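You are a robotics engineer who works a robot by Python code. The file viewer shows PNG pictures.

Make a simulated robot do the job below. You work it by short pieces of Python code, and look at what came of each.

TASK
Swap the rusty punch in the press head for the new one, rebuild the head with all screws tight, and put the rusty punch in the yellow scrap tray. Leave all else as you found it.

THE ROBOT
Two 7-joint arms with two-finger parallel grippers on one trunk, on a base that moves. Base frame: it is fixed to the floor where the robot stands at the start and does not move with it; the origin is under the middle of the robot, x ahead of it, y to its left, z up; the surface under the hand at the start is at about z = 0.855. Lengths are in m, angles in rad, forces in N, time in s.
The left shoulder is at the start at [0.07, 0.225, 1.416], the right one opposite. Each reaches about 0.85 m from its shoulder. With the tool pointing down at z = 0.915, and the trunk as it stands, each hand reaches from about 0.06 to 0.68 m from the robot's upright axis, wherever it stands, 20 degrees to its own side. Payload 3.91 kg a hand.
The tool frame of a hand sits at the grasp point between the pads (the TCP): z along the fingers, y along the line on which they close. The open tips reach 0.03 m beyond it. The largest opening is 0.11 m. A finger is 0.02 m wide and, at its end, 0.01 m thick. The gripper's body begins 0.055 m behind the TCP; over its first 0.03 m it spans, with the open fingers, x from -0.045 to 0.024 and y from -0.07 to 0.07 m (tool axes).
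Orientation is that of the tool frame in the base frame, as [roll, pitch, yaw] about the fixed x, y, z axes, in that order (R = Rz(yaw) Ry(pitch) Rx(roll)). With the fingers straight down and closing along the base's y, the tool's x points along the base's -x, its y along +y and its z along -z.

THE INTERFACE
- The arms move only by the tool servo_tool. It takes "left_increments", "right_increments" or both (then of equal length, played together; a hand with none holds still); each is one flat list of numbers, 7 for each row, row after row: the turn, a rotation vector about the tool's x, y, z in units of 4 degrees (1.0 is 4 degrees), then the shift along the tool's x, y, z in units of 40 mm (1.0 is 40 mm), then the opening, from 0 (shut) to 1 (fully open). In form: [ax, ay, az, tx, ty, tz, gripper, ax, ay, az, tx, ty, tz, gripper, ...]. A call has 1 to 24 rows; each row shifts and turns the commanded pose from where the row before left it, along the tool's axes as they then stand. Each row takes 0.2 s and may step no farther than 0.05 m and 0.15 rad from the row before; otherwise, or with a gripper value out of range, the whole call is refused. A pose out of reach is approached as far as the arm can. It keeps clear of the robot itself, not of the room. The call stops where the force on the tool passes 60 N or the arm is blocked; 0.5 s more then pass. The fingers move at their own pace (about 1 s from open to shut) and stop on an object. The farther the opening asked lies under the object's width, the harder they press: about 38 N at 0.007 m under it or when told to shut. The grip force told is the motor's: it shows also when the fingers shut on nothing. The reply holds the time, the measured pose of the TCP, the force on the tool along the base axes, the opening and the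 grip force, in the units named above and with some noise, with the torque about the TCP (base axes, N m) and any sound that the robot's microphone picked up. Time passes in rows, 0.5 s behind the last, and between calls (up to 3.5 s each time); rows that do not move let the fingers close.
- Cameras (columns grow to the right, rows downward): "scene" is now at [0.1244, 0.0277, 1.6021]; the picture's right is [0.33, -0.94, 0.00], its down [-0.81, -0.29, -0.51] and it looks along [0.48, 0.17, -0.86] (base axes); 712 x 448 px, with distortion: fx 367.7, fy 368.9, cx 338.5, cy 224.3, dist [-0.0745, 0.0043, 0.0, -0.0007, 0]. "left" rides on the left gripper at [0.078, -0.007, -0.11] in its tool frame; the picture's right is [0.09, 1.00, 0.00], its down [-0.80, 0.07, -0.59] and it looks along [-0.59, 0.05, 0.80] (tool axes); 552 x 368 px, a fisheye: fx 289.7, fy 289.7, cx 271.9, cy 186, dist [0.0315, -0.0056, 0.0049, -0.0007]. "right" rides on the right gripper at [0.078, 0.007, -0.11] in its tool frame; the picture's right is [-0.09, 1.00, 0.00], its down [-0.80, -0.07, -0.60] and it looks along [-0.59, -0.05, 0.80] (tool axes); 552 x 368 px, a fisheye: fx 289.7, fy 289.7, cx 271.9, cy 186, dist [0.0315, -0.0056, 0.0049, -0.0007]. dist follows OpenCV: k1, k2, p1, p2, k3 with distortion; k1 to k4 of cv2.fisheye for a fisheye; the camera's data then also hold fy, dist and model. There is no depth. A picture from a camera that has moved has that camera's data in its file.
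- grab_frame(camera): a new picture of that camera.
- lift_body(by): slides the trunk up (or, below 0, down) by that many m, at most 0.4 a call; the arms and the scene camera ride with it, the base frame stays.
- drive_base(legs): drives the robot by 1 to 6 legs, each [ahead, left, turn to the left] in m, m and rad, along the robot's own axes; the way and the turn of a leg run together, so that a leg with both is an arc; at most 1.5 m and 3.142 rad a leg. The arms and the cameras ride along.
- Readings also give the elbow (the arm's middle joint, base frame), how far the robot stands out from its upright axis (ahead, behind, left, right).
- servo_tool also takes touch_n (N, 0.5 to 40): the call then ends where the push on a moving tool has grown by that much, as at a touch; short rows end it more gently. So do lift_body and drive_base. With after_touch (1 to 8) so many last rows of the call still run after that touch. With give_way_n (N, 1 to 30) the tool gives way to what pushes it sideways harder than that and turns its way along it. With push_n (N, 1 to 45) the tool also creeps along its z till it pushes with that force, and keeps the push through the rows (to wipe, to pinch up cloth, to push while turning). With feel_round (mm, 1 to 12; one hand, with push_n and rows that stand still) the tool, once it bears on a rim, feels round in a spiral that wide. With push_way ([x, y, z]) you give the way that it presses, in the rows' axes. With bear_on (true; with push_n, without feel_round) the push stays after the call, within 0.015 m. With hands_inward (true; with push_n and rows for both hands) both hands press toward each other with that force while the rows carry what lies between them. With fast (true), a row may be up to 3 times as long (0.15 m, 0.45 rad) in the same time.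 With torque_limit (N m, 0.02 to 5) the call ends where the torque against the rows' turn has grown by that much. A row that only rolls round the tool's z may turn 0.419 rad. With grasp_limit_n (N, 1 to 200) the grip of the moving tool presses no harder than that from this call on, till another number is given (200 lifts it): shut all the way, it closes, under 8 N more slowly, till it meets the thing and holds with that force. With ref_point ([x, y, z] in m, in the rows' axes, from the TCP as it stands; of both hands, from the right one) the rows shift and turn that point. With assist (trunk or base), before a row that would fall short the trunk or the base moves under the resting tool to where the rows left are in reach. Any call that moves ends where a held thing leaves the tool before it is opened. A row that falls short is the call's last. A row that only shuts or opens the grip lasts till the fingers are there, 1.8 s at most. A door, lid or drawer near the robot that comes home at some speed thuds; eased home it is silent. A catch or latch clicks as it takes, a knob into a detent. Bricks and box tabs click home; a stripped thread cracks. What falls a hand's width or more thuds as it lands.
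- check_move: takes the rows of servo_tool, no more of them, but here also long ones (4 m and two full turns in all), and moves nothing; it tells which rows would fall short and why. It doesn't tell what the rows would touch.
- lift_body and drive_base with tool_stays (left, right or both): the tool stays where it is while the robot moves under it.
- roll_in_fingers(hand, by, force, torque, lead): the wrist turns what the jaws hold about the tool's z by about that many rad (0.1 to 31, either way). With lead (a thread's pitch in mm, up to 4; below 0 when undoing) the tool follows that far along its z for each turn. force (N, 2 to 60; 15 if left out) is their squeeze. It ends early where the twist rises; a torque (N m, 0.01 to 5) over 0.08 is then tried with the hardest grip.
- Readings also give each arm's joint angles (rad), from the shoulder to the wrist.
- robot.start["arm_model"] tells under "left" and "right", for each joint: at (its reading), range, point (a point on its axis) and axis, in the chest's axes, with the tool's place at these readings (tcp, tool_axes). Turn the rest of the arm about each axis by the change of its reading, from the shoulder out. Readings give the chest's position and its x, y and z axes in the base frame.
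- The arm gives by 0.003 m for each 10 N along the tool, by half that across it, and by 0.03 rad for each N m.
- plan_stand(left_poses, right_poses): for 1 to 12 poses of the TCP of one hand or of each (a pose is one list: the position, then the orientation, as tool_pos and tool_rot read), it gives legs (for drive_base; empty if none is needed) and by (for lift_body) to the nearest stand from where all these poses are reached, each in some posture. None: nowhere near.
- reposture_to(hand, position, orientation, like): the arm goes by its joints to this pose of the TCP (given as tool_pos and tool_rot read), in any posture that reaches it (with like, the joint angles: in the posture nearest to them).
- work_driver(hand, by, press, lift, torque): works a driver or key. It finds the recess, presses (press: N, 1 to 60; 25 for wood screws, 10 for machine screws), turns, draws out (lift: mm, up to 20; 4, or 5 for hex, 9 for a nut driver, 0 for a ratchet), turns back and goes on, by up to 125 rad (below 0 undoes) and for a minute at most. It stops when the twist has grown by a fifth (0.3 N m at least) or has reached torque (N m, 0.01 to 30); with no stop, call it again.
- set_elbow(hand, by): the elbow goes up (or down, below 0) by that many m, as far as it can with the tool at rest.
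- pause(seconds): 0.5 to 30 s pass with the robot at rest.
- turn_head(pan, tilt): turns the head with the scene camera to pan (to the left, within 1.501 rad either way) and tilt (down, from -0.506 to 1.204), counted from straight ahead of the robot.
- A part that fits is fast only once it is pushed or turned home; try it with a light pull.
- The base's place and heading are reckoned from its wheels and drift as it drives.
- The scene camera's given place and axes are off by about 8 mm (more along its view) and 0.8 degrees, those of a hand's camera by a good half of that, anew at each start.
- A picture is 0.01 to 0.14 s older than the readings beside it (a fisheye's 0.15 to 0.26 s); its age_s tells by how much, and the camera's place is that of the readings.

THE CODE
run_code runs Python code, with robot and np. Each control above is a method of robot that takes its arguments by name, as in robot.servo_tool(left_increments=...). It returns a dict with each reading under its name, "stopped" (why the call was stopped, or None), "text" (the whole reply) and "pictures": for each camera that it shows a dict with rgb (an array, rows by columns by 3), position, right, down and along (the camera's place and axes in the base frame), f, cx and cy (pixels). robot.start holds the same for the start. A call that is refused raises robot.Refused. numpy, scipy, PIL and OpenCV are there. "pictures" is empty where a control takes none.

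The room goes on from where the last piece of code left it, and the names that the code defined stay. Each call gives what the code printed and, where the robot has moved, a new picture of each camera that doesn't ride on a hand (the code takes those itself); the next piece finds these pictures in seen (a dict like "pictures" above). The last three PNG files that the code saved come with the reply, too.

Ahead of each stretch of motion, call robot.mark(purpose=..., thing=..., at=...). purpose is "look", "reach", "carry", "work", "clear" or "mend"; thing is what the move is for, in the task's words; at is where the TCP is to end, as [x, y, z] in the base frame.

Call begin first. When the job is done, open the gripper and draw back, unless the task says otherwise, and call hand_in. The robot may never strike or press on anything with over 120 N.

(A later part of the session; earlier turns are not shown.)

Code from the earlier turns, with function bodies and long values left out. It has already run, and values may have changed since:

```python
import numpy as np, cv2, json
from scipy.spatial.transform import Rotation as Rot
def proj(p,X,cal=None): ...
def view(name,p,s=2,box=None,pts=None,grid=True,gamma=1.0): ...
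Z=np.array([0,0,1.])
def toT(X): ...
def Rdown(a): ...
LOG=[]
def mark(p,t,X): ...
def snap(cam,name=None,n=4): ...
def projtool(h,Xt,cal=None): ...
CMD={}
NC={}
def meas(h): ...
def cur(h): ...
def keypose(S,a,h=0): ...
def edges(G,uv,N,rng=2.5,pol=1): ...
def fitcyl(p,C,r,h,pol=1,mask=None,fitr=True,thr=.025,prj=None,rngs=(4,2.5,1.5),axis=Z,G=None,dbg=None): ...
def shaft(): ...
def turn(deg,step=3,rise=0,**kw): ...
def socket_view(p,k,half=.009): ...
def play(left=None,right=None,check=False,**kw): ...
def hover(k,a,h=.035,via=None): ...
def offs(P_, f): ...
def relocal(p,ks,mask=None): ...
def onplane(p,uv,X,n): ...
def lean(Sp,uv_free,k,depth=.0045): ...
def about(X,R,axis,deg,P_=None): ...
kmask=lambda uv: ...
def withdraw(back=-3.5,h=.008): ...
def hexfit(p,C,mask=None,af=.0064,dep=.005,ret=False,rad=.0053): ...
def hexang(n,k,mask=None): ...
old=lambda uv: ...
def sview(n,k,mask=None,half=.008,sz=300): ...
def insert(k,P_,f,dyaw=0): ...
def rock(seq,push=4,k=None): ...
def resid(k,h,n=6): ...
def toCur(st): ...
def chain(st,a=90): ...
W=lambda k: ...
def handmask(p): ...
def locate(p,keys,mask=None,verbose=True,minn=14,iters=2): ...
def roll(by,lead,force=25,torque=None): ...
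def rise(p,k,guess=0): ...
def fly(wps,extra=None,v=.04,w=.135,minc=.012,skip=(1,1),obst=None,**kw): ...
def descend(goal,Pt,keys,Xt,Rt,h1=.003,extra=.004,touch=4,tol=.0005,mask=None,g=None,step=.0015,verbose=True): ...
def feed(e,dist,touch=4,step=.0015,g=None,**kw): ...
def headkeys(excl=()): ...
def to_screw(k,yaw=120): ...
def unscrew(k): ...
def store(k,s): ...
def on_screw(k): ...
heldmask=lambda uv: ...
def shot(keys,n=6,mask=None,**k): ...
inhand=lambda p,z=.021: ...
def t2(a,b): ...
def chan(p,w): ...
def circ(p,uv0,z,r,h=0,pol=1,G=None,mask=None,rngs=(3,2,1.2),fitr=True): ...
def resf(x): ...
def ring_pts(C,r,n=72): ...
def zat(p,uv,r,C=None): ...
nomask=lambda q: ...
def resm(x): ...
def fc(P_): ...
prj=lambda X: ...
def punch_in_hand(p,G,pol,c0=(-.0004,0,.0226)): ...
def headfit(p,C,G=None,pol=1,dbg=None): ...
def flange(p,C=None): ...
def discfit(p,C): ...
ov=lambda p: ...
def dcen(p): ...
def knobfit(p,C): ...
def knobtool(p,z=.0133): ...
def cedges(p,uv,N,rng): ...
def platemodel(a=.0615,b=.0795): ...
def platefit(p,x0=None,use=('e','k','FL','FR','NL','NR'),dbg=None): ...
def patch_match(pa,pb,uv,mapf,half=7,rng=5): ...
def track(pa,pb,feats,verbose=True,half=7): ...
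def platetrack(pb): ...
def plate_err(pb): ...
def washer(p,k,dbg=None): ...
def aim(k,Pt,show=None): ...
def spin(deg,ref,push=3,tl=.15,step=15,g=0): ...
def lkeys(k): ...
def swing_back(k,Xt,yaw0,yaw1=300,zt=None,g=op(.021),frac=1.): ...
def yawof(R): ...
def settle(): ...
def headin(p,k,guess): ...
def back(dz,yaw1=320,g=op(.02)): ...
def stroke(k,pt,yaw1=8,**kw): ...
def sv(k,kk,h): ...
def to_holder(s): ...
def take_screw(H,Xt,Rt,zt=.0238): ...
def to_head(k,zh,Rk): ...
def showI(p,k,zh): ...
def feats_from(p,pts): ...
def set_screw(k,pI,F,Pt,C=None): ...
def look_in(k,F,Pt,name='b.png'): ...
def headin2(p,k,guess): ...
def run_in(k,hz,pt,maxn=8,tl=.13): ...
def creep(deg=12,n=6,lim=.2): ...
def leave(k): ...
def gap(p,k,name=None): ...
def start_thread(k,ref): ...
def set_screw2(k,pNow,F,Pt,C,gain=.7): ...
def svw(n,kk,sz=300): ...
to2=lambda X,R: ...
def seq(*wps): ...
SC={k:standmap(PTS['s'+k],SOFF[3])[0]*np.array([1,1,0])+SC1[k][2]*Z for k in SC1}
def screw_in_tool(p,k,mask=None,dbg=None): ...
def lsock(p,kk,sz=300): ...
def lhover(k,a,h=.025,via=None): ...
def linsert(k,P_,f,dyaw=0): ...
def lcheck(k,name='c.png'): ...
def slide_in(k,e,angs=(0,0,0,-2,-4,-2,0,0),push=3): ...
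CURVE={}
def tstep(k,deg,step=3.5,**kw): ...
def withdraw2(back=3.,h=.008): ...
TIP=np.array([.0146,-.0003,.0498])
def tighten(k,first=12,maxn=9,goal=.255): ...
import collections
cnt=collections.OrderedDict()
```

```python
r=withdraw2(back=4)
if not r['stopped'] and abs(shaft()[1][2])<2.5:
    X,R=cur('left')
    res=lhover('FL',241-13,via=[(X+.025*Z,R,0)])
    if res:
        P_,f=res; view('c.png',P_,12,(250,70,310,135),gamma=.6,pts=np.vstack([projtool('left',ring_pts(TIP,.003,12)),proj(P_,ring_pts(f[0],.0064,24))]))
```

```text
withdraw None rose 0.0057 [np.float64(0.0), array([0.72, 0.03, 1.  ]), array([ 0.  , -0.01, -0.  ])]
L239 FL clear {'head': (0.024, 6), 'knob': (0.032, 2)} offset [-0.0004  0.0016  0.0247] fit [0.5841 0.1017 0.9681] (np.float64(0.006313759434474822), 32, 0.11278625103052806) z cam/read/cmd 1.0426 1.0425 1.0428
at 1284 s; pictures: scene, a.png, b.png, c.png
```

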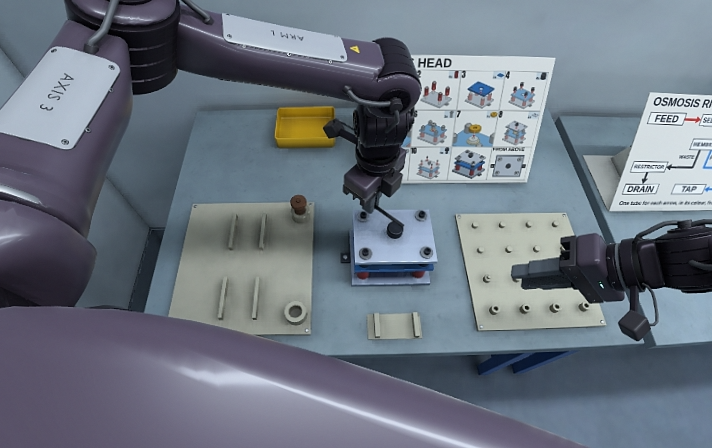

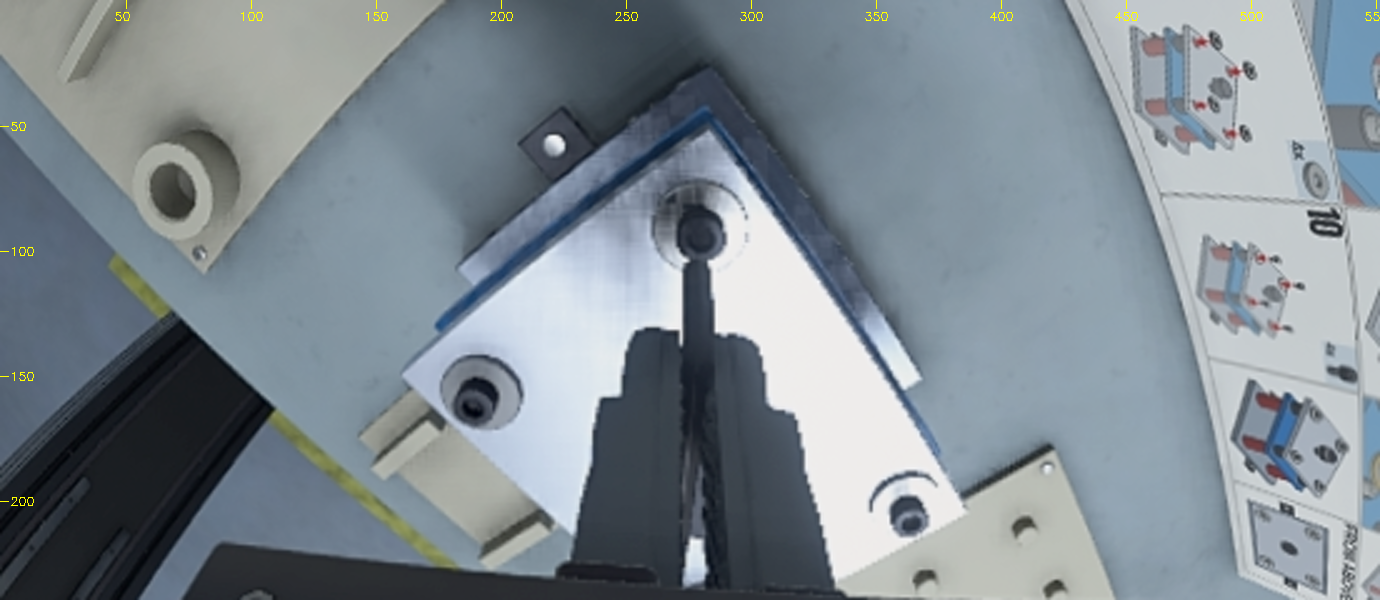

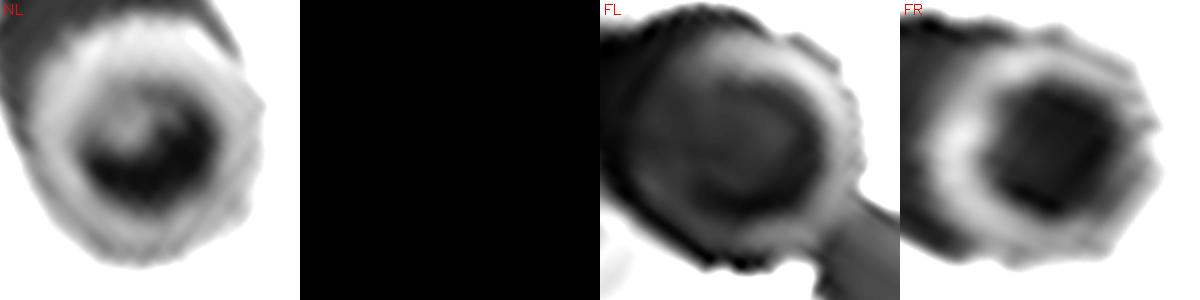

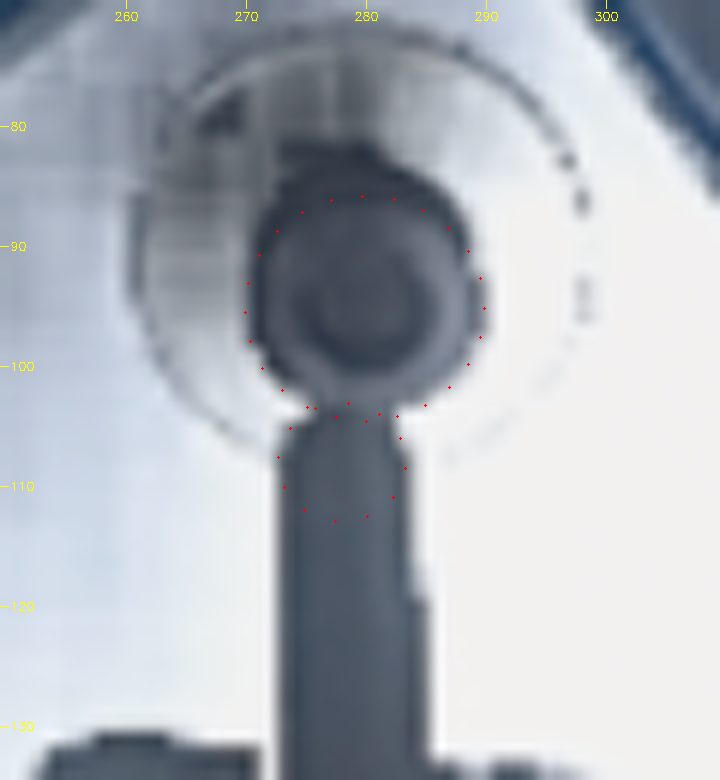

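```python
Q_,dep,e=linsert('FL',P_,f,dyaw=-1)
if dep<.003 and np.linalg.norm(e[:2])<.002: Q_,dep,e=slide_in('FL',e,angs=(0,0,0,-2,-3.5,-1.5,1,2.5,1,0),push=3.5)
```

```text
L240 resid [-0.0005 -0.0008  0.0026] (np.float64(0.006341701060008375), 30, 0.060783460161134596) F [0.2, 0.7, -0.5] z 1.0185 1.02
stopped in row 5  sank 0.0030 z [1.018  1.018  1.0176] depth 0.0001 load [np.float64(-0.02), array([ 0.23,  0.55, -0.2 ]), array([-0.02, -0.02,  0.02])]
 resid [ 0.0002 -0.0002 -0.0001] (np.float64(0.006326048755700859), 33, 0.036743738467142614)
 slide None sank 0.0021
 depth 0.0027 [1.0159 1.0145] resid [0.0002 0.0001] (np.float64(0.006274768252938812), 29, 0.09946847019965985) load [np.float64(-0.02), array([-1.76,  1.49, -1.6 ]), array([0.02, 0.03, 0.02])] yaw 227.3
at 1289 s; pictures: scene, c.png
```

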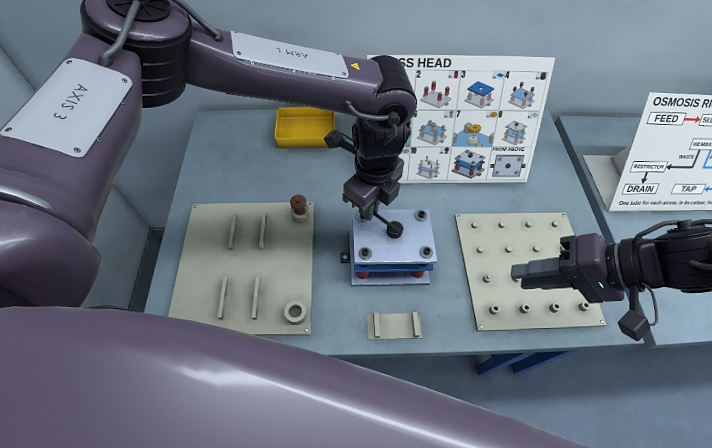

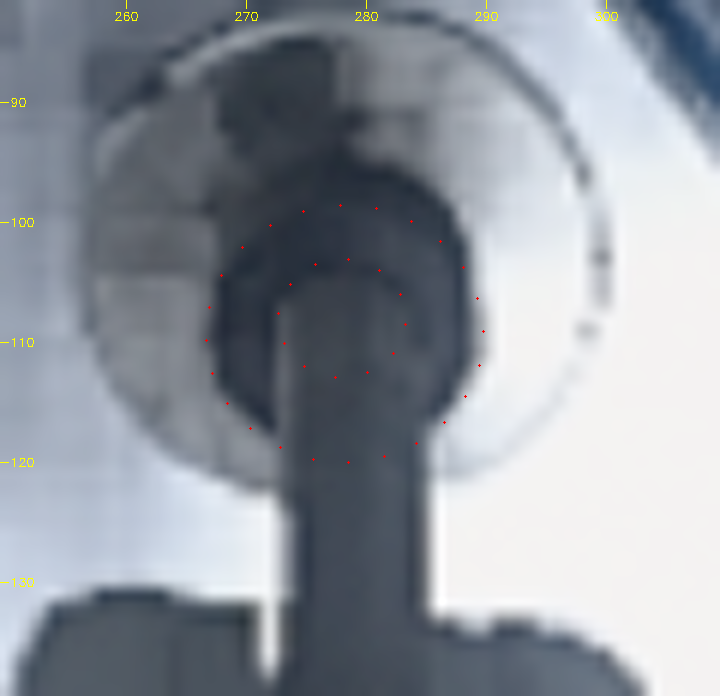

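```python
X,R=cur('left'); d=R@np.array([-.0003,.0003,0])
r=play(left=[(X+d,R,0)]*4,push_n=5,free=False,quiet=True); CMD['left']=(np.r_[(X+d)[:2],meas('left')[0][2]],R); NC['left']=2; print(meas('left')[0][2],shaft())
if meas('left')[0][2]<1.0155:
    t,r=tighten('FL',first=14,maxn=7)
    Q_,dep,e=lcheck('FL')
```

```text
1.0142 (np.float64(-0.03858384090439988), array([ 0.2177,  0.7704, -3.7012]), array([ 0.012 , -0.0216,  0.0386]))
yaw 213.6 (cmd 213.0) Tz 0.10 raw 0.08 F(tool) [ 1.2  1.3 -2.6] Mtip [ 0.03 -0.1  -0.1 ] op 0.0047 z 1.0136  {}
yaw 195.6 (cmd 195.0) Tz 0.18 raw 0.21 F(tool) [ 0.8 -2.3 -5.1] Mtip [-0.12 -0.09 -0.18] op 0.0047 z 1.0128  {}
yaw 183.4 (cmd 183.0) Tz 0.19 raw 0.19 F(tool) [-0.7 -0.3 -3.9] Mtip [ 0.02  0.06 -0.19] op 0.0047 z 1.0131  {}
yaw 171.3 (cmd 171.0) Tz 0.24 raw 0.24 F(tool) [-0.9  0.1 -4. ] Mtip [ 0.01 -0.03 -0.24] op 0.0047 z 1.0126  {}
yaw 163.6 (cmd 163.0) Tz 0.24 raw 0.26 F(tool) [-1.3 -1.6 -5.1] Mtip [-0.1  -0.01 -0.24] op 0.0047 z 1.0129  {}
yaw 155.6 (cmd 155.0) Tz 0.26 raw 0.27 F(tool) [-0.9 -0.4 -4. ] Mtip [-0.06 -0.02 -0.26] op 0.0047 z 1.0131  {}
 depth 0.0049 [1.0131 1.0129] resid [0.0002 0.0001] (np.float64(0.006289086216547476), 35, 0.10308619650054765) load [np.float64(0.26), array([-0.85, -0.45, -4.  ]), array([-0.06, -0.02, -0.26])] yaw 155.6
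at 1297 s; pictures: scene, c.png
```

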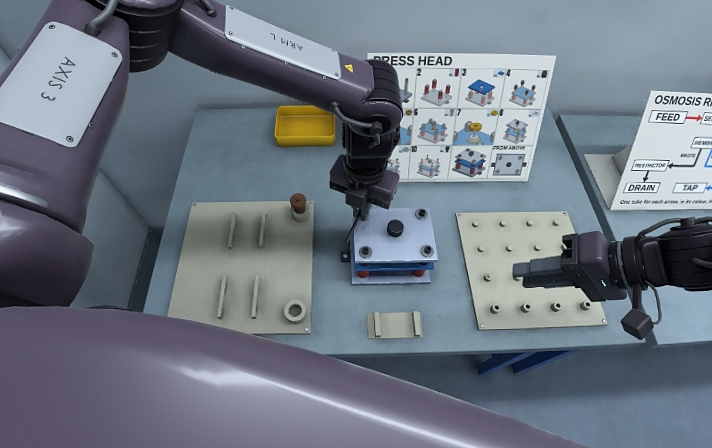

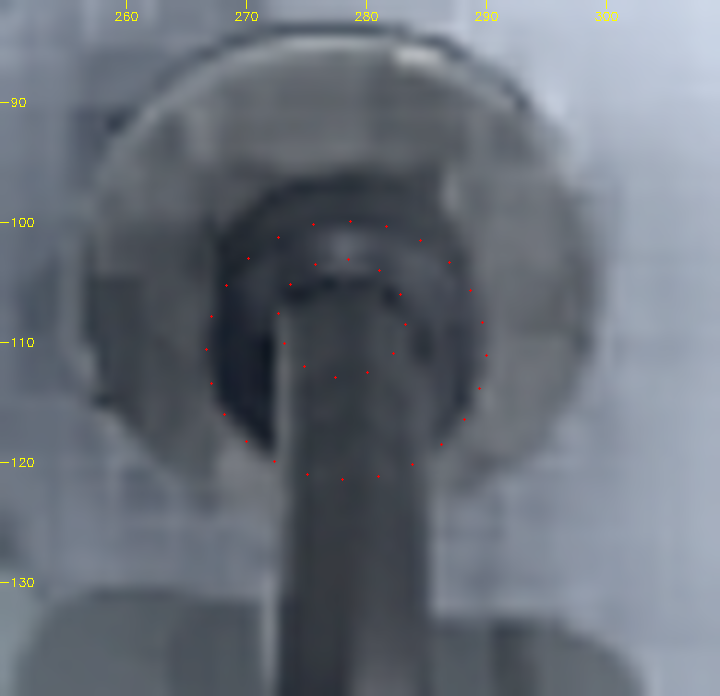

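```python
r=withdraw2(back=3.5)
if not r['stopped'] and abs(shaft()[1][2])<2.5:
    X,R=cur('left')
    res=lhover('NR',237,via=[(X+.035*Z,R,0),(keypose(SC['NR'],237,.045)[0]*.7+(X+.04*Z)*.3,Rdown(220),0)])
    if res:
        P_,f=res; view('c.png',P_,12,(250,70,310,135),gamma=.6,pts=np.vstack([projtool('left',ring_pts(TIP,.003,12)),proj(P_,ring_pts(f[0],.0064,24))]))
```

```text
withdraw None rose 0.0065 [np.float64(0.02), array([-1.1 ,  0.13,  0.3 ]), array([ 0.04,  0.05, -0.02])]
L244 NR clear {'head': (0.024, 13), 'knob': (0.026, 5)} offset [-0.001   0.0008  0.0223] fit [ 0.5012 -0.0173  0.9685] (np.float64(0.006264751795103497), 29, 0.11568487566369409) z cam/read/cmd 1.0406 1.0419 1.0428
at 1302 s; pictures: scene, a.png, b.png, c.png
```

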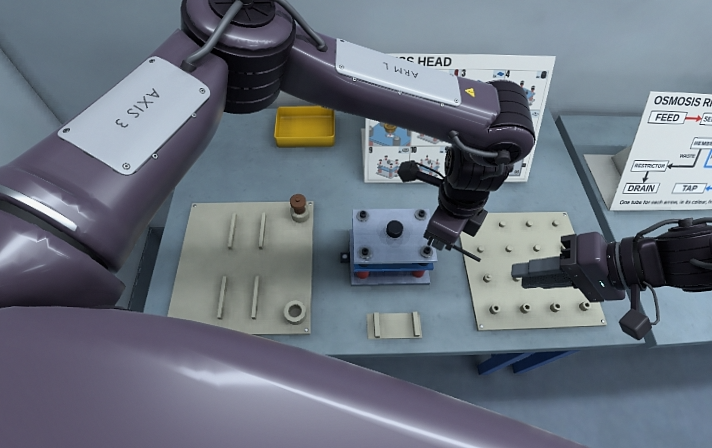

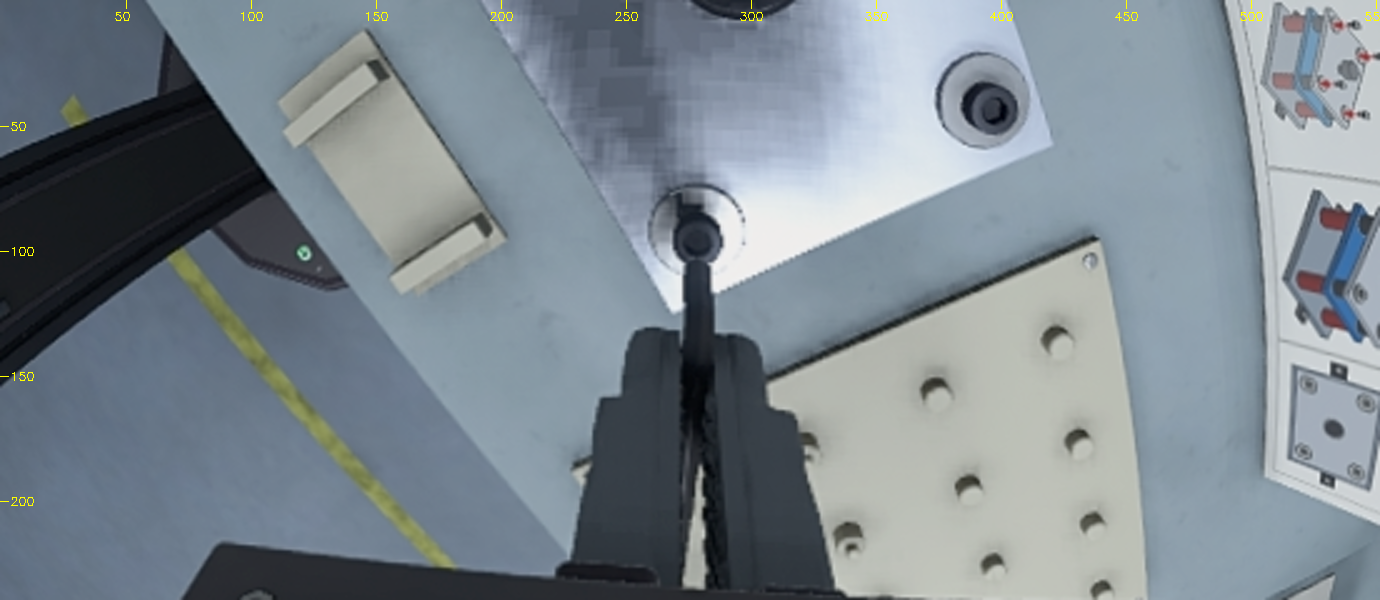

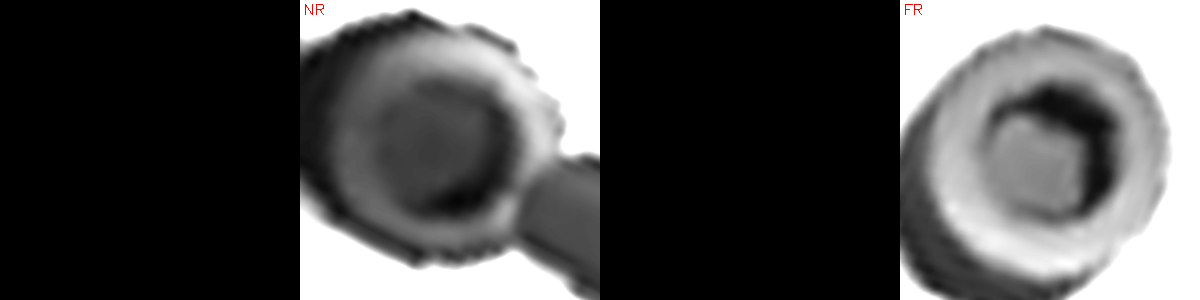

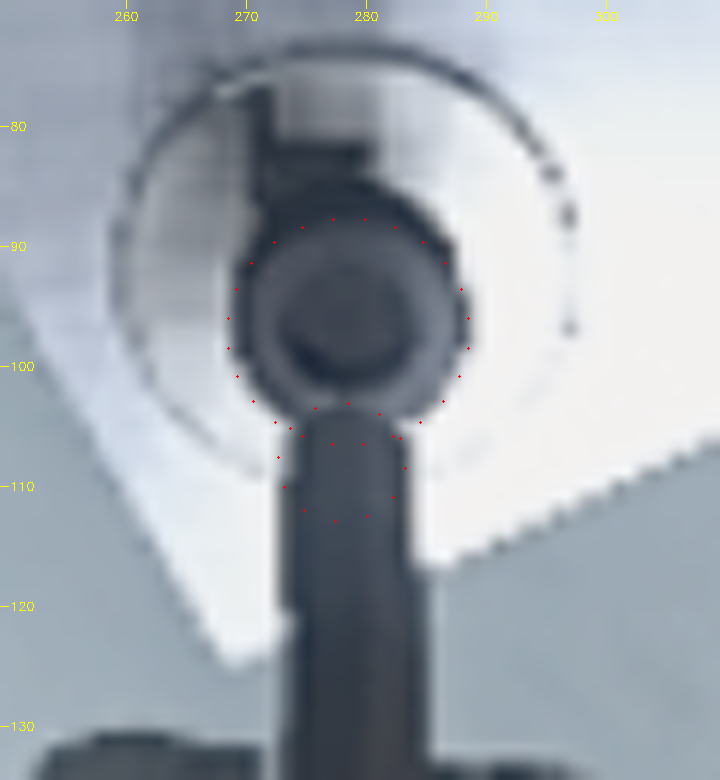

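```python
TIP=np.array([.0146,-.0002,.0498])
Q_,dep,e=linsert('NR',P_,f,dyaw=-1)
if dep<.003 and np.linalg.norm(e[:2])<.002: Q_,dep,e=slide_in('NR',e,angs=(0,0,0,-2,-4,-2,1,3,1,0,0),push=4)
```

```text
L245 resid [-0.0012 -0.0003  0.0031] (np.float64(0.0062765163699415), 34, 0.03327304857174593) F [-0.3, -0.2, -0.7] z 1.0208 1.0203
stopped in row 6  sank 0.0038 z [1.0186 1.0186 1.0183] depth -0.0002 load [np.float64(0.01), array([-0.4 ,  2.16,  0.6 ]), array([ 0.  , -0.03, -0.01])]
 resid [-0.0002  0.0002  0.0002] (np.float64(0.0063527415554668525), 35, 0.07356416024801211)
 slide None sank 0.0052
 depth 0.0047 [1.0134 1.0137] resid [0.0001 0.0002] (np.float64(0.006338796545314365), 37, 0.09838429980814786) load [np.float64(0.01), array([-0.88,  0.53, -2.81]), array([-0.03,  0.01, -0.01])] yaw 236.0
at 1308 s; pictures: scene, c.png
```

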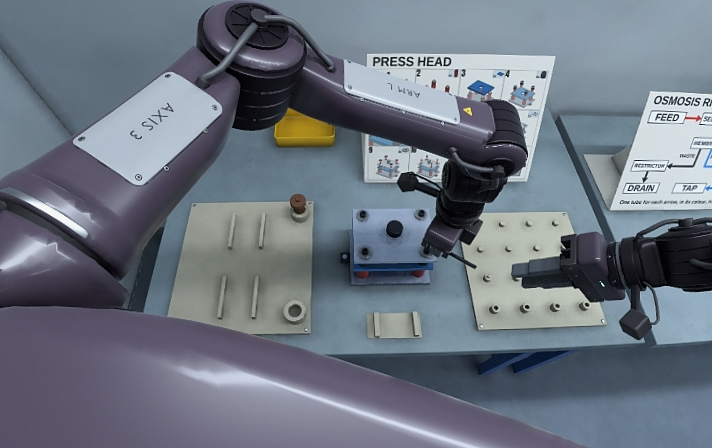

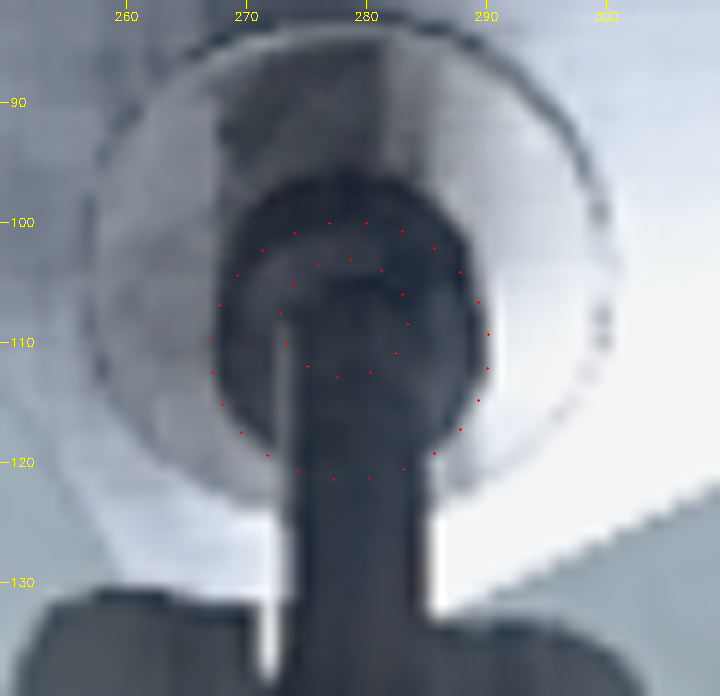

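```python
mark('work','screw',cur('left')[0])
t,r=tighten('NR',first=14,maxn=7)
Q_,dep,e=lcheck('NR')
```

```text
yaw 222.5 (cmd 222.0) Tz 0.11 raw 0.12 F(tool) [-0.  -0.7 -2.6] Mtip [-0.03  0.03 -0.11] op 0.0047 z 1.0136  {}
yaw 204.2 (cmd 204.0) Tz 0.19 raw 0.21 F(tool) [-0.7 -1.1 -4.9] Mtip [ 0.01  0.01 -0.19] op 0.0047 z 1.0126  {}
yaw 192.5 (cmd 192.0) Tz 0.19 raw 0.18 F(tool) [ 0.3  0.9 -5.1] Mtip [ 0.03 -0.06 -0.19] op 0.0047 z 1.0134  {}
yaw 180.6 (cmd 180.0) Tz 0.24 raw 0.27 F(tool) [-0.3 -2.3 -5.6] Mtip [-0.11 -0.11 -0.24] op 0.0047 z 1.0132  {}
yaw 172.7 (cmd 172.0) Tz 0.31 raw 0.34 F(tool) [-0.6 -2.3 -5.4] Mtip [-0.1  -0.09 -0.31] op 0.0047 z 1.0118  {}
 depth 0.0055 [1.0118 1.0137] resid [ 0.0005 -0.0002] (np.float64(0.006298831464735118), 37, 0.12971461591371308) load [np.float64(0.31), array([-0.62, -2.3 , -5.4 ]), array([-0.1 , -0.09, -0.31])] yaw 172.7
at 1314 s; pictures: scene, c.png
```

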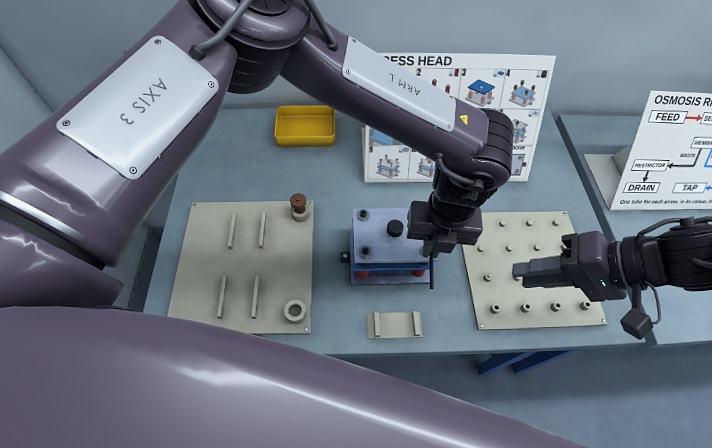

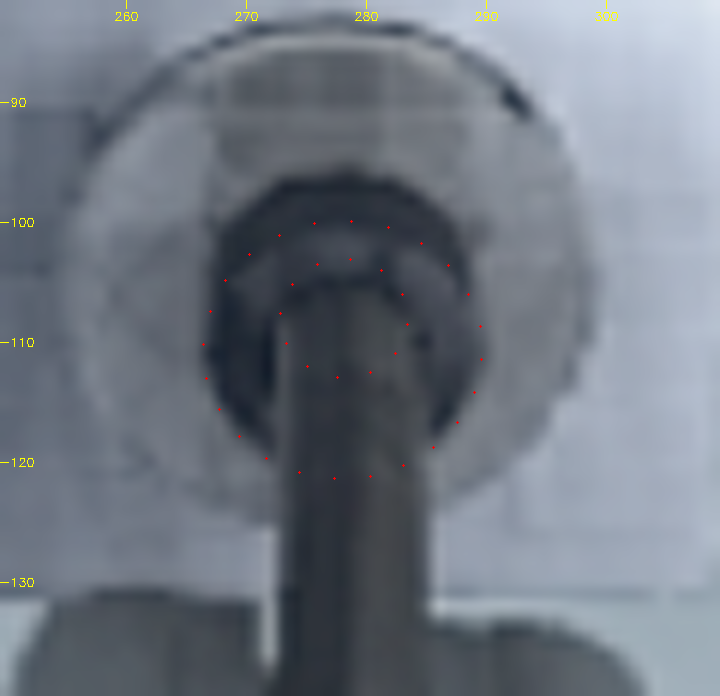

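```python
print({k:[(round(a),round(b,2)) for a,b in v] for k,v in CURVE.items()})
r=withdraw2(back=3.5)
print(toT(meas('left')[0]),yawof(meas('left')[1]))
Q=snap('left','afterNR',4); view('a.png',Q,2)
```

```text
{'NL': [(218, np.float64(0.12)), (210, np.float64(0.19)), (204, np.float64(0.2)), (198, np.float64(0.22)), (192, np.float64(0.23)), (185, np.float64(0.18)), (179, np.float64(0.27))], 'FR': [(234, np.float64(0.29))], 'FL': [(214, np.float64(0.1)), (196, np.float64(0.18)), (183, np.float64(0.19)), (171, np.float64(0.24)), (164, np.float64(0.24)), (156, np.float64(0.26))], 'NR': [(223, np.float64(0.11)), (204, np.float64(0.19)), (192, np.float64(0.19)), (181, np.float64(0.24)), (173, np.float64(0.31))]}
withdraw None rose 0.0078 [np.float64(-0.0), array([0.68, 1.32, 0.5 ]), array([0.08, 0.01, 0.  ])]
[ 0.4869 -0.0164  1.021 ] 175.35526890950607
at 1316 s; pictures: scene, a.png
```

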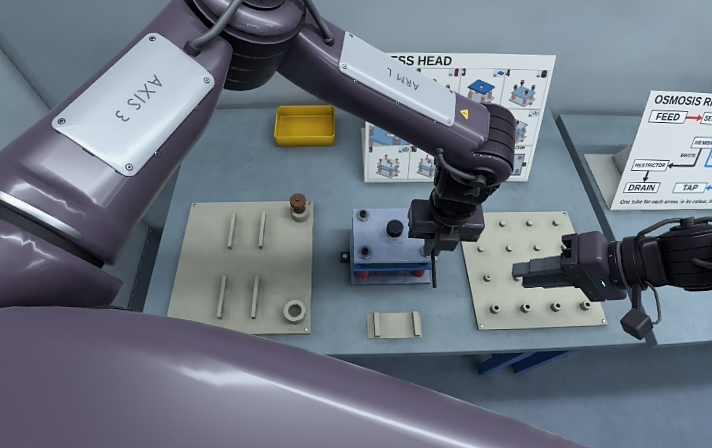

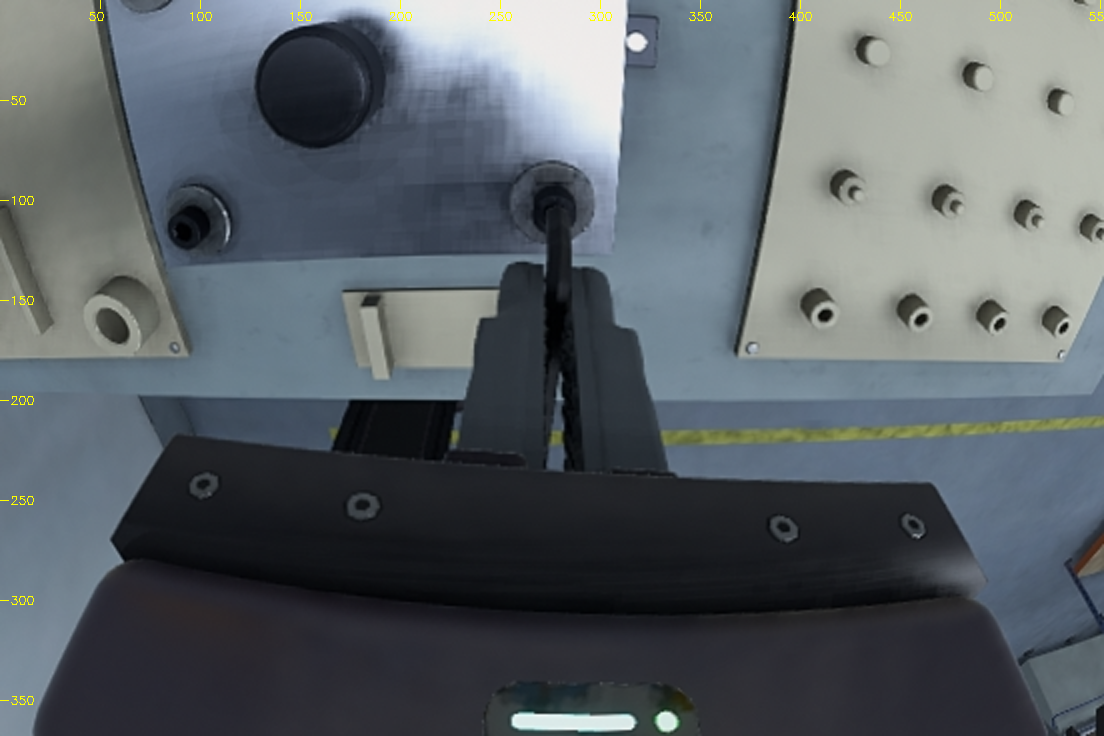

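```python
print(type(LOG),len(LOG)); print(type(LOG[0]), list(LOG[0].keys()) if isinstance(LOG[0],dict) else LOG[0])
rows=[]
for i,r_ in enumerate(LOG):
    if not isinstance(r_,dict): continue
    if 'left_wrist_torque' in r_ and r_.get('left_opening',1)<.007:
        R_=Rot.from_euler('xyz',r_['left_tool_rot']).as_matrix(); F=np.array(r_['left_force']); M=np.array(r_['left_wrist_torque']); Mt=M+np.cross(-R_@TIP,F)
        if R_[2,2]<-.98 and r_['left_tool_pos'][2]<1.03:
            print(i,r_['time_s'],toT(r_['left_tool_pos']).round(3),'yaw %.0f'%yawof(R_),'Tz %.2f'%Mt[2],(r_['stopped'] or '')[:60])
```

```text
<class 'list'> 346
<class 'dict'> ['stopped', 'text', 'time_s', 'left_tool_pos', 'left_tool_rot', 'left_force', 'left_wrist_torque', 'left_opening', 'left_gripper_force', 'left_joint angles', 'left_elbow', 'right_tool_pos', 'right_tool_rot', 'right_force', 'right_wrist_torque', 'right_opening', 'right_gripper_force', 'right_joint angles', 'right_elbow', 'trunk travel left (down, up)', 'robot x, y, heading', 'stands out', 'chest position', 'chest axes', 'head pan, tilt']
10 30.3 [ 0.487 -0.044  1.021] yaw 242 Tz 0.03 
11 32.6 [ 0.486 -0.046  1.016] yaw 242 Tz -0.04 stopped in row 9 (left hand): the force on the tool changed 
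12 33.7 [ 0.491 -0.047  1.017] yaw 250 Tz -0.10 
13 34.7 [ 0.496 -0.049  1.016] yaw 256 Tz -0.13 
14 35.6 [ 0.498 -0.049  1.017] yaw 262 Tz -0.09 
15 36.4 [ 0.503 -0.05   1.016] yaw 268 Tz -0.12 
16 37.4 [ 0.505 -0.049  1.017] yaw 274 Tz -0.06 
19 42.2 [0.569 0.076 1.027] yaw 241 Tz -0.02 
20 43.3 [0.568 0.076 1.025] yaw 241 Tz -0.01 stopped in row 3 (left hand): the force on the tool changed 
22 48.2 [0.578 0.091 1.012] yaw 241 Tz -0.01 
23 50.8 [0.58  0.09  1.013] yaw 250 Tz -0.10 
24 52.3 [0.583 0.089 1.013] yaw 262 Tz -0.09 
25 53.8 [0.586 0.089 1.014] yaw 274 Tz -0.04 
26 55.7 [0.586 0.09  1.021] yaw 271 Tz -0.01 
28 58.9 [0.49  0.092 1.02 ] yaw 241 Tz 0.00 
29 60.4 [0.492 0.091 1.018] yaw 241 Tz -0.00 stopped in row 5 (left hand): the force on the tool changed 
30 62.6 [0.493 0.091 1.013] yaw 241 Tz 0.03 
31 65.7 [0.491 0.093 1.011] yaw 227 Tz 0.19 
32 66.9 [0.493 0.091 1.013] yaw 240 Tz -0.12 
33 67.9 [0.496 0.09  1.014] yaw 250 Tz -0.13 
34 69.0 [0.498 0.088 1.014] yaw 263 Tz -0.13 
35 70.1 [0.502 0.09  1.013] yaw 277 Tz -0.11 
36 72.8 [0.501 0.09  1.02 ] yaw 273 Tz -0.02 
38 76.6 [ 0.576 -0.027  1.019] yaw 241 Tz -0.04 
39 78.2 [ 0.577 -0.027  1.018] yaw 241 Tz -0.01 stopped in row 5 (left hand): the force on the tool changed 
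40 80.5 [ 0.577 -0.028  1.018] yaw 241 Tz 0.00 
41 81.2 [ 0.578 -0.027  1.018] yaw 241 Tz -0.05 
42 83.1 [ 0.58  -0.028  1.014] yaw 241 Tz 0.00 stopped in row 7 (left hand): the force on the tool changed 
43 85.0 [ 0.591 -0.03   1.014] yaw 281 Tz -0.05 
44 87.1 [ 0.589 -0.031  1.022] yaw 277 Tz 0.03 
305 1254.3 [0.491 0.091 1.02 ] yaw 226 Tz -0.02 
306 1255.9 [0.49  0.092 1.017] yaw 226 Tz 0.01 stopped in row 6 (left hand): the force on the tool changed 
307 1257.8 [0.49  0.09  1.014] yaw 226 Tz -0.04 
308 1259.0 [0.488 0.092 1.014] yaw 218 Tz 0.12 
309 1259.9 [0.487 0.094 1.014] yaw 210 Tz 0.19 
310 1260.6 [0.486 0.096 1.014] yaw 204 Tz 0.20 
311 1261.6 [0.485 0.096 1.013] yaw 198 Tz 0.22 
312 1262.2 [0.486 0.099 1.014] yaw 192 Tz 0.23 
313 1263.2 [0.485 0.1   1.012] yaw 185 Tz 0.18 
314 1263.9 [0.486 0.102 1.014] yaw 179 Tz 0.27 
315 1266.0 [0.484 0.1   1.02 ] yaw 181 Tz 0.01 
317 1270.5 [ 0.579 -0.032  1.022] yaw 249 Tz 0.00 
318 1272.5 [ 0.581 -0.034  1.018] yaw 249 Tz -0.02 stopped in row 7 (left hand): the force on the tool changed 
319 1274.3 [ 0.579 -0.032  1.018] yaw 249 Tz 0.03 
320 1276.2 [ 0.578 -0.03   1.017] yaw 239 Tz 0.21 
321 1278.2 [ 0.58  -0.031  1.014] yaw 244 Tz 0.02 
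322 1279.3 [ 0.577 -0.031  1.014] yaw 234 Tz 0.29 
323 1281.3 [ 0.579 -0.03   1.02 ] yaw 237 Tz 0.00 
325 1285.0 [0.575 0.092 1.018] yaw 227 Tz 0.01 
326 1286.6 [0.575 0.09  1.018] yaw 227 Tz -0.02 stopped in row 5 (left hand): the force on the tool changed 
327 1288.9 [0.574 0.091 1.016] yaw 227 Tz -0.02 
328 1290.0 [0.575 0.092 1.014] yaw 227 Tz -0.04 
329 1291.3 [0.573 0.095 1.014] yaw 214 Tz 0.10 
330 1292.7 [0.57  0.098 1.013] yaw 196 Tz 0.18 
331 1293.9 [0.57  0.102 1.013] yaw 183 Tz 0.19 
332 1295.1 [0.57  0.104 1.013] yaw 171 Tz 0.24 
333 1295.9 [0.571 0.107 1.013] yaw 164 Tz 0.24 
334 1296.8 [0.571 0.109 1.013] yaw 156 Tz 0.26 
335 1298.9 [0.569 0.107 1.02 ] yaw 158 Tz 0.02 
337 1303.9 [ 0.494 -0.032  1.021] yaw 236 Tz -0.01 
338 1305.5 [ 0.494 -0.03   1.019] yaw 236 Tz 0.01 stopped in row 6 (left hand): the force on the tool changed 
339 1308.1 [ 0.493 -0.032  1.013] yaw 236 Tz 0.01 
340 1309.3 [ 0.49  -0.028  1.014] yaw 223 Tz 0.11 
341 1311.0 [ 0.489 -0.025  1.013] yaw 204 Tz 0.19 
342 1312.2 [ 0.486 -0.021  1.013] yaw 192 Tz 0.19 
343 1313.2 [ 0.488 -0.019  1.013] yaw 181 Tz 0.24 
344 1314.1 [ 0.486 -0.016  1.012] yaw 173 Tz 0.31 
345 1316.2 [ 0.487 -0.016  1.021] yaw 175 Tz -0.00
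at 1316 s; pictures: none, as the robot has not moved
```

```python
for i,r_ in enumerate(LOG):
    if i>200 and 'fingers rolled' in r_['text']:
        L_=[l for l in r_['text'].split('\n') if any(w in l for w in('rolled','strokes','stopped','twist','sound','heard','torque'))]
        print(i,r_['time_s'],toT(r_['right_tool_pos']).round(4),L_)
for i in range(317,324): print(i,LOG[i]['left_force'],LOG[i]['left_wrist_torque'],LOG[i]['left_opening'])
```

```text
317 [-0.4, 0.3, 0.4] [0.01, -0.01, 0.01] 0.0047
318 [-0.1, 0.0, 0.5] [-0.01, 0.01, -0.02] 0.0047
319 [2.6, 0.2, 3.0] [0.05, -0.05, -0.01] 0.0047
320 [-0.4, 0.3, 3.1] [0.05, -0.01, 0.22] 0.0047
321 [-0.1, 0.3, 4.7] [0.09, 0.0, 0.02] 0.0047
322 [-0.3, 1.3, 5.3] [-0.08, 0.04, 0.3] 0.0047
323 [0.2, 0.7, -1.0] [0.01, 0.0, 0.0] 0.0047
at 1316 s; pictures: none, as the robot has not moved
```

```python
for i in range(235,305):
    r_=LOG[i]
    R_=Rot.from_euler('xyz',r_['right_tool_rot']).as_matrix()
    ex={k:v for k,v in r_.items() if k in('fingers rolled','strokes')}
    print(i,r_['time_s'],toT(r_['right_tool_pos']).round(4),'yaw %.0f'%yawof(R_),'op',r_['right_opening'],'gf',r_['right_gripper_force'],'Tz',r_['right_wrist_torque'][2],ex,(r_['stopped'] or '')[:90])
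```

```text
235 1071.2 [ 0.4158 -0.3013  0.9044] yaw 215 op 0.0114 gf 37.8 Tz 0.0 {} 
236 1072.4 [ 0.416  -0.3022  0.923 ] yaw 215 op 0.0114 gf 37.7 Tz 0.01 {} 
237 1078.0 [0.5849 0.1012 1.0103] yaw 298 op 0.0114 gf 38.0 Tz 0.0 {} 
238 1078.8 [0.5846 0.0997 1.0063] yaw 298 op 0.0114 gf 38.0 Tz -0.02 {} 
239 1081.4 [0.5853 0.1008 1.0001] yaw 298 op 0.0114 gf 37.4 Tz -0.02 {} stopped in row 10 (right hand): the force on the tool changed by as much as was asked; the
240 1085.8 [0.5864 0.1019 0.9973] yaw 13 op 0.0114 gf 38.1 Tz 0.03 {} 
241 1087.4 [0.5864 0.1013 0.997 ] yaw 13 op 0.0205 gf 0.1 Tz 0.03 {} 
242 1090.9 [0.5853 0.1023 0.9969] yaw 299 op 0.0205 gf 0.0 Tz 0.01 {} 
243 1092.5 [0.5862 0.1007 0.9952] yaw 298 op 0.0114 gf 37.8 Tz 0.0 {} 
244 1096.4 [0.5861 0.1026 0.9944] yaw 8 op 0.0114 gf 38.3 Tz -0.02 {} 
245 1097.8 [0.5868 0.0999 0.9937] yaw 8 op 0.0198 gf 0.1 Tz -0.05 {} 
246 1101.3 [0.585  0.1016 0.994 ] yaw 298 op 0.0198 gf 0.1 Tz 0.01 {} 
247 1102.6 [0.5847 0.102  0.9955] yaw 298 op 0.0116 gf 38.0 Tz 0.04 {} 
248 1106.6 [0.5851 0.1036 0.9954] yaw 8 op 0.0116 gf 38.2 Tz 0.06 {} 
249 1108.1 [0.5845 0.1015 0.9955] yaw 8 op 0.0198 gf 0.0 Tz -0.01 {} 
250 1111.6 [0.5849 0.1016 0.9951] yaw 299 op 0.0198 gf 0.1 Tz 0.0 {} 
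251 1113.0 [0.586  0.1021 0.9954] yaw 298 op 0.0119 gf 38.3 Tz 0.02 {} 
252 1117.2 [0.5854 0.1024 0.9951] yaw 8 op 0.0119 gf 38.1 Tz 0.02 {} 
253 1118.8 [0.584  0.1022 0.9947] yaw 8 op 0.0199 gf 0.0 Tz -0.03 {} 
254 1122.3 [0.5834 0.1017 0.9946] yaw 299 op 0.0199 gf 0.1 Tz 0.0 {} 
255 1123.5 [0.5853 0.1015 0.9948] yaw 299 op 0.0121 gf 38.3 Tz -0.01 {} 
256 1127.3 [0.5837 0.1019 0.9933] yaw 9 op 0.0121 gf 38.4 Tz 0.02 {} 
257 1129.5 [0.5861 0.0992 0.9925] yaw 8 op 0.0201 gf 0.1 Tz -0.06 {} 
258 1133.0 [0.5847 0.1009 0.9933] yaw 299 op 0.0201 gf 0.1 Tz 0.03 {} 
259 1134.9 [0.5857 0.1016 0.9929] yaw 299 op 0.0116 gf 37.9 Tz -0.03 {} 
260 1140.0 [0.5853 0.1028 0.9925] yaw 9 op 0.0117 gf 37.8 Tz 0.07 {} 
261 1141.5 [0.5849 0.1012 0.9939] yaw 9 op 0.0196 gf 0.1 Tz -0.03 {} 
262 1145.0 [0.5856 0.1028 0.993 ] yaw 299 op 0.0196 gf 0.2 Tz -0.05 {} 
263 1146.3 [0.5866 0.1002 0.9933] yaw 299 op 0.0113 gf 38.3 Tz 0.02 {} 
264 1150.0 [0.5845 0.1022 0.9937] yaw 210 op 0.0118 gf 37.8 Tz -0.04 {} stopped in row 9 (right hand): the torque grew by the amount asked; the commanded pose is 
265 1152.5 [0.5837 0.1    1.0132] yaw 210 op 0.022 gf 0.0 Tz 0.01 {} 
266 1156.6 [ 0.4165 -0.2336  0.9271] yaw 215 op 0.0238 gf 0.0 Tz -0.03 {} 
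267 1158.1 [ 0.4162 -0.2332  0.9036] yaw 215 op 0.0195 gf 0.0 Tz 0.0 {} 
268 1159.6 [ 0.4168 -0.2344  0.9046] yaw 215 op 0.0118 gf 37.8 Tz -0.01 {} 
269 1161.4 [ 0.4156 -0.2329  0.9235] yaw 215 op 0.0118 gf 38.4 Tz 0.01 {} 
270 1166.4 [ 0.5032 -0.0179  1.0051] yaw 298 op 0.0117 gf 37.8 Tz 0.0 {} 
271 1167.4 [ 0.4999 -0.0174  1.0072] yaw 298 op 0.0117 gf 38.1 Tz -0.02 {} 
272 1168.3 [ 0.4998 -0.0161  1.0044] yaw 298 op 0.0117 gf 37.6 Tz 0.01 {} 
273 1170.5 [ 0.5024 -0.0167  0.9998] yaw 298 op 0.0115 gf 37.6 Tz -0.06 {} stopped in row 9 (right hand): the force on the tool changed by as much as was asked; the 
274 1174.9 [ 0.5005 -0.0197  0.999 ] yaw 13 op 0.0115 gf 38.8 Tz 0.05 {} 
275 1176.1 [ 0.5022 -0.0179  0.9978] yaw 13 op 0.0206 gf 0.1 Tz -0.01 {} 
276 1179.7 [ 0.5025 -0.0184  0.9974] yaw 298 op 0.0206 gf 0.1 Tz -0.04 {} 
277 1180.8 [ 0.5038 -0.0202  0.9956] yaw 298 op 0.0118 gf 37.7 Tz 0.02 {} 
278 1184.8 [ 0.5026 -0.0187  0.9945] yaw 8 op 0.0118 gf 37.9 Tz 0.0 {} 
279 1185.9 [ 0.5025 -0.019   0.9949] yaw 8 op 0.0195 gf 0.0 Tz 0.01 {} 
280 1189.6 [ 0.5031 -0.0187  0.9953] yaw 298 op 0.0195 gf 0.1 Tz 0.05 {} 
281 1190.8 [ 0.5014 -0.0194  0.9946] yaw 298 op 0.012 gf 38.3 Tz 0.03 {} 
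282 1194.9 [ 0.5027 -0.018   0.9937] yaw 8 op 0.0119 gf 37.9 Tz -0.01 {} 
283 1196.1 [ 0.5012 -0.0188  0.9943] yaw 8 op 0.0197 gf 0.1 Tz 0.01 {} 
284 1199.6 [ 0.5007 -0.0189  0.9949] yaw 298 op 0.0197 gf 0.1 Tz 0.0 {} 
285 1200.7 [ 0.503  -0.0179  0.9949] yaw 298 op 0.0123 gf 37.9 Tz 0.04 {} 
286 1204.7 [ 0.5011 -0.0188  0.9925] yaw 8 op 0.0122 gf 37.8 Tz -0.01 {} 
287 1206.0 [ 0.5024 -0.0194  0.9938] yaw 8 op 0.0199 gf 0.0 Tz 0.05 {} 
288 1209.5 [ 0.5027 -0.0178  0.9928] yaw 298 op 0.0199 gf 0.1 Tz -0.01 {} 
289 1210.6 [ 0.5039 -0.0184  0.9945] yaw 298 op 0.012 gf 38.2 Tz -0.03 {} 
290 1214.8 [ 0.5032 -0.0185  0.9946] yaw 8 op 0.0119 gf 37.7 Tz -0.01 {} 
291 1216.9 [ 0.5031 -0.0192  0.9934] yaw 8 op 0.02 gf 0.1 Tz -0.01 {} 
292 1220.4 [ 0.5024 -0.019   0.9936] yaw 299 op 0.02 gf 0.2 Tz -0.01 {} 
293 1221.8 [ 0.5021 -0.0193  0.9943] yaw 299 op 0.0116 gf 38.1 Tz -0.03 {} 
294 1226.9 [ 0.5027 -0.018   0.9929] yaw 9 op 0.0116 gf 37.9 Tz 0.08 {} 
295 1228.4 [ 0.5026 -0.0184  0.993 ] yaw 9 op 0.0207 gf 0.1 Tz -0.01 {} 
296 1231.9 [ 0.5029 -0.0184  0.9947] yaw 299 op 0.0207 gf 0.1 Tz 0.0 {} 
297 1233.5 [ 0.5029 -0.0189  0.9948] yaw 299 op 0.0112 gf 38.3 Tz -0.02 {} 
298 1237.0 [ 0.5016 -0.0185  0.9931] yaw 233 op 0.0112 gf 38.0 Tz -0.03 {} stopped in row 7 (right hand): the torque grew by the amount asked; the commanded pose is 
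299 1239.0 [ 0.5007 -0.0198  1.0149] yaw 234 op 0.0225 gf 0.0 Tz 0.01 {} 
300 1242.5 [0.5106 0.0434 1.078 ] yaw 118 op 0.0244 gf 0.0 Tz 0.01 {} 
301 1245.8 [0.5213 0.1166 1.0904] yaw 18 op 0.0244 gf 0.1 Tz -0.01 {} 
302 1248.1 [ 0.3963 -0.1456  1.0922] yaw 341 op 0.0244 gf 0.1 Tz -0.02 {} 
303 1249.6 [ 0.3962 -0.1461  1.0921] yaw 341 op 0.0244 gf 0.0 Tz -0.02 {} 
304 1252.9 [ 0.3965 -0.1478  1.0916] yaw 341 op 0.0244 gf 0.0 Tz 0.05 {}
at 1316 s; pictures: none, as the robot has not moved
```

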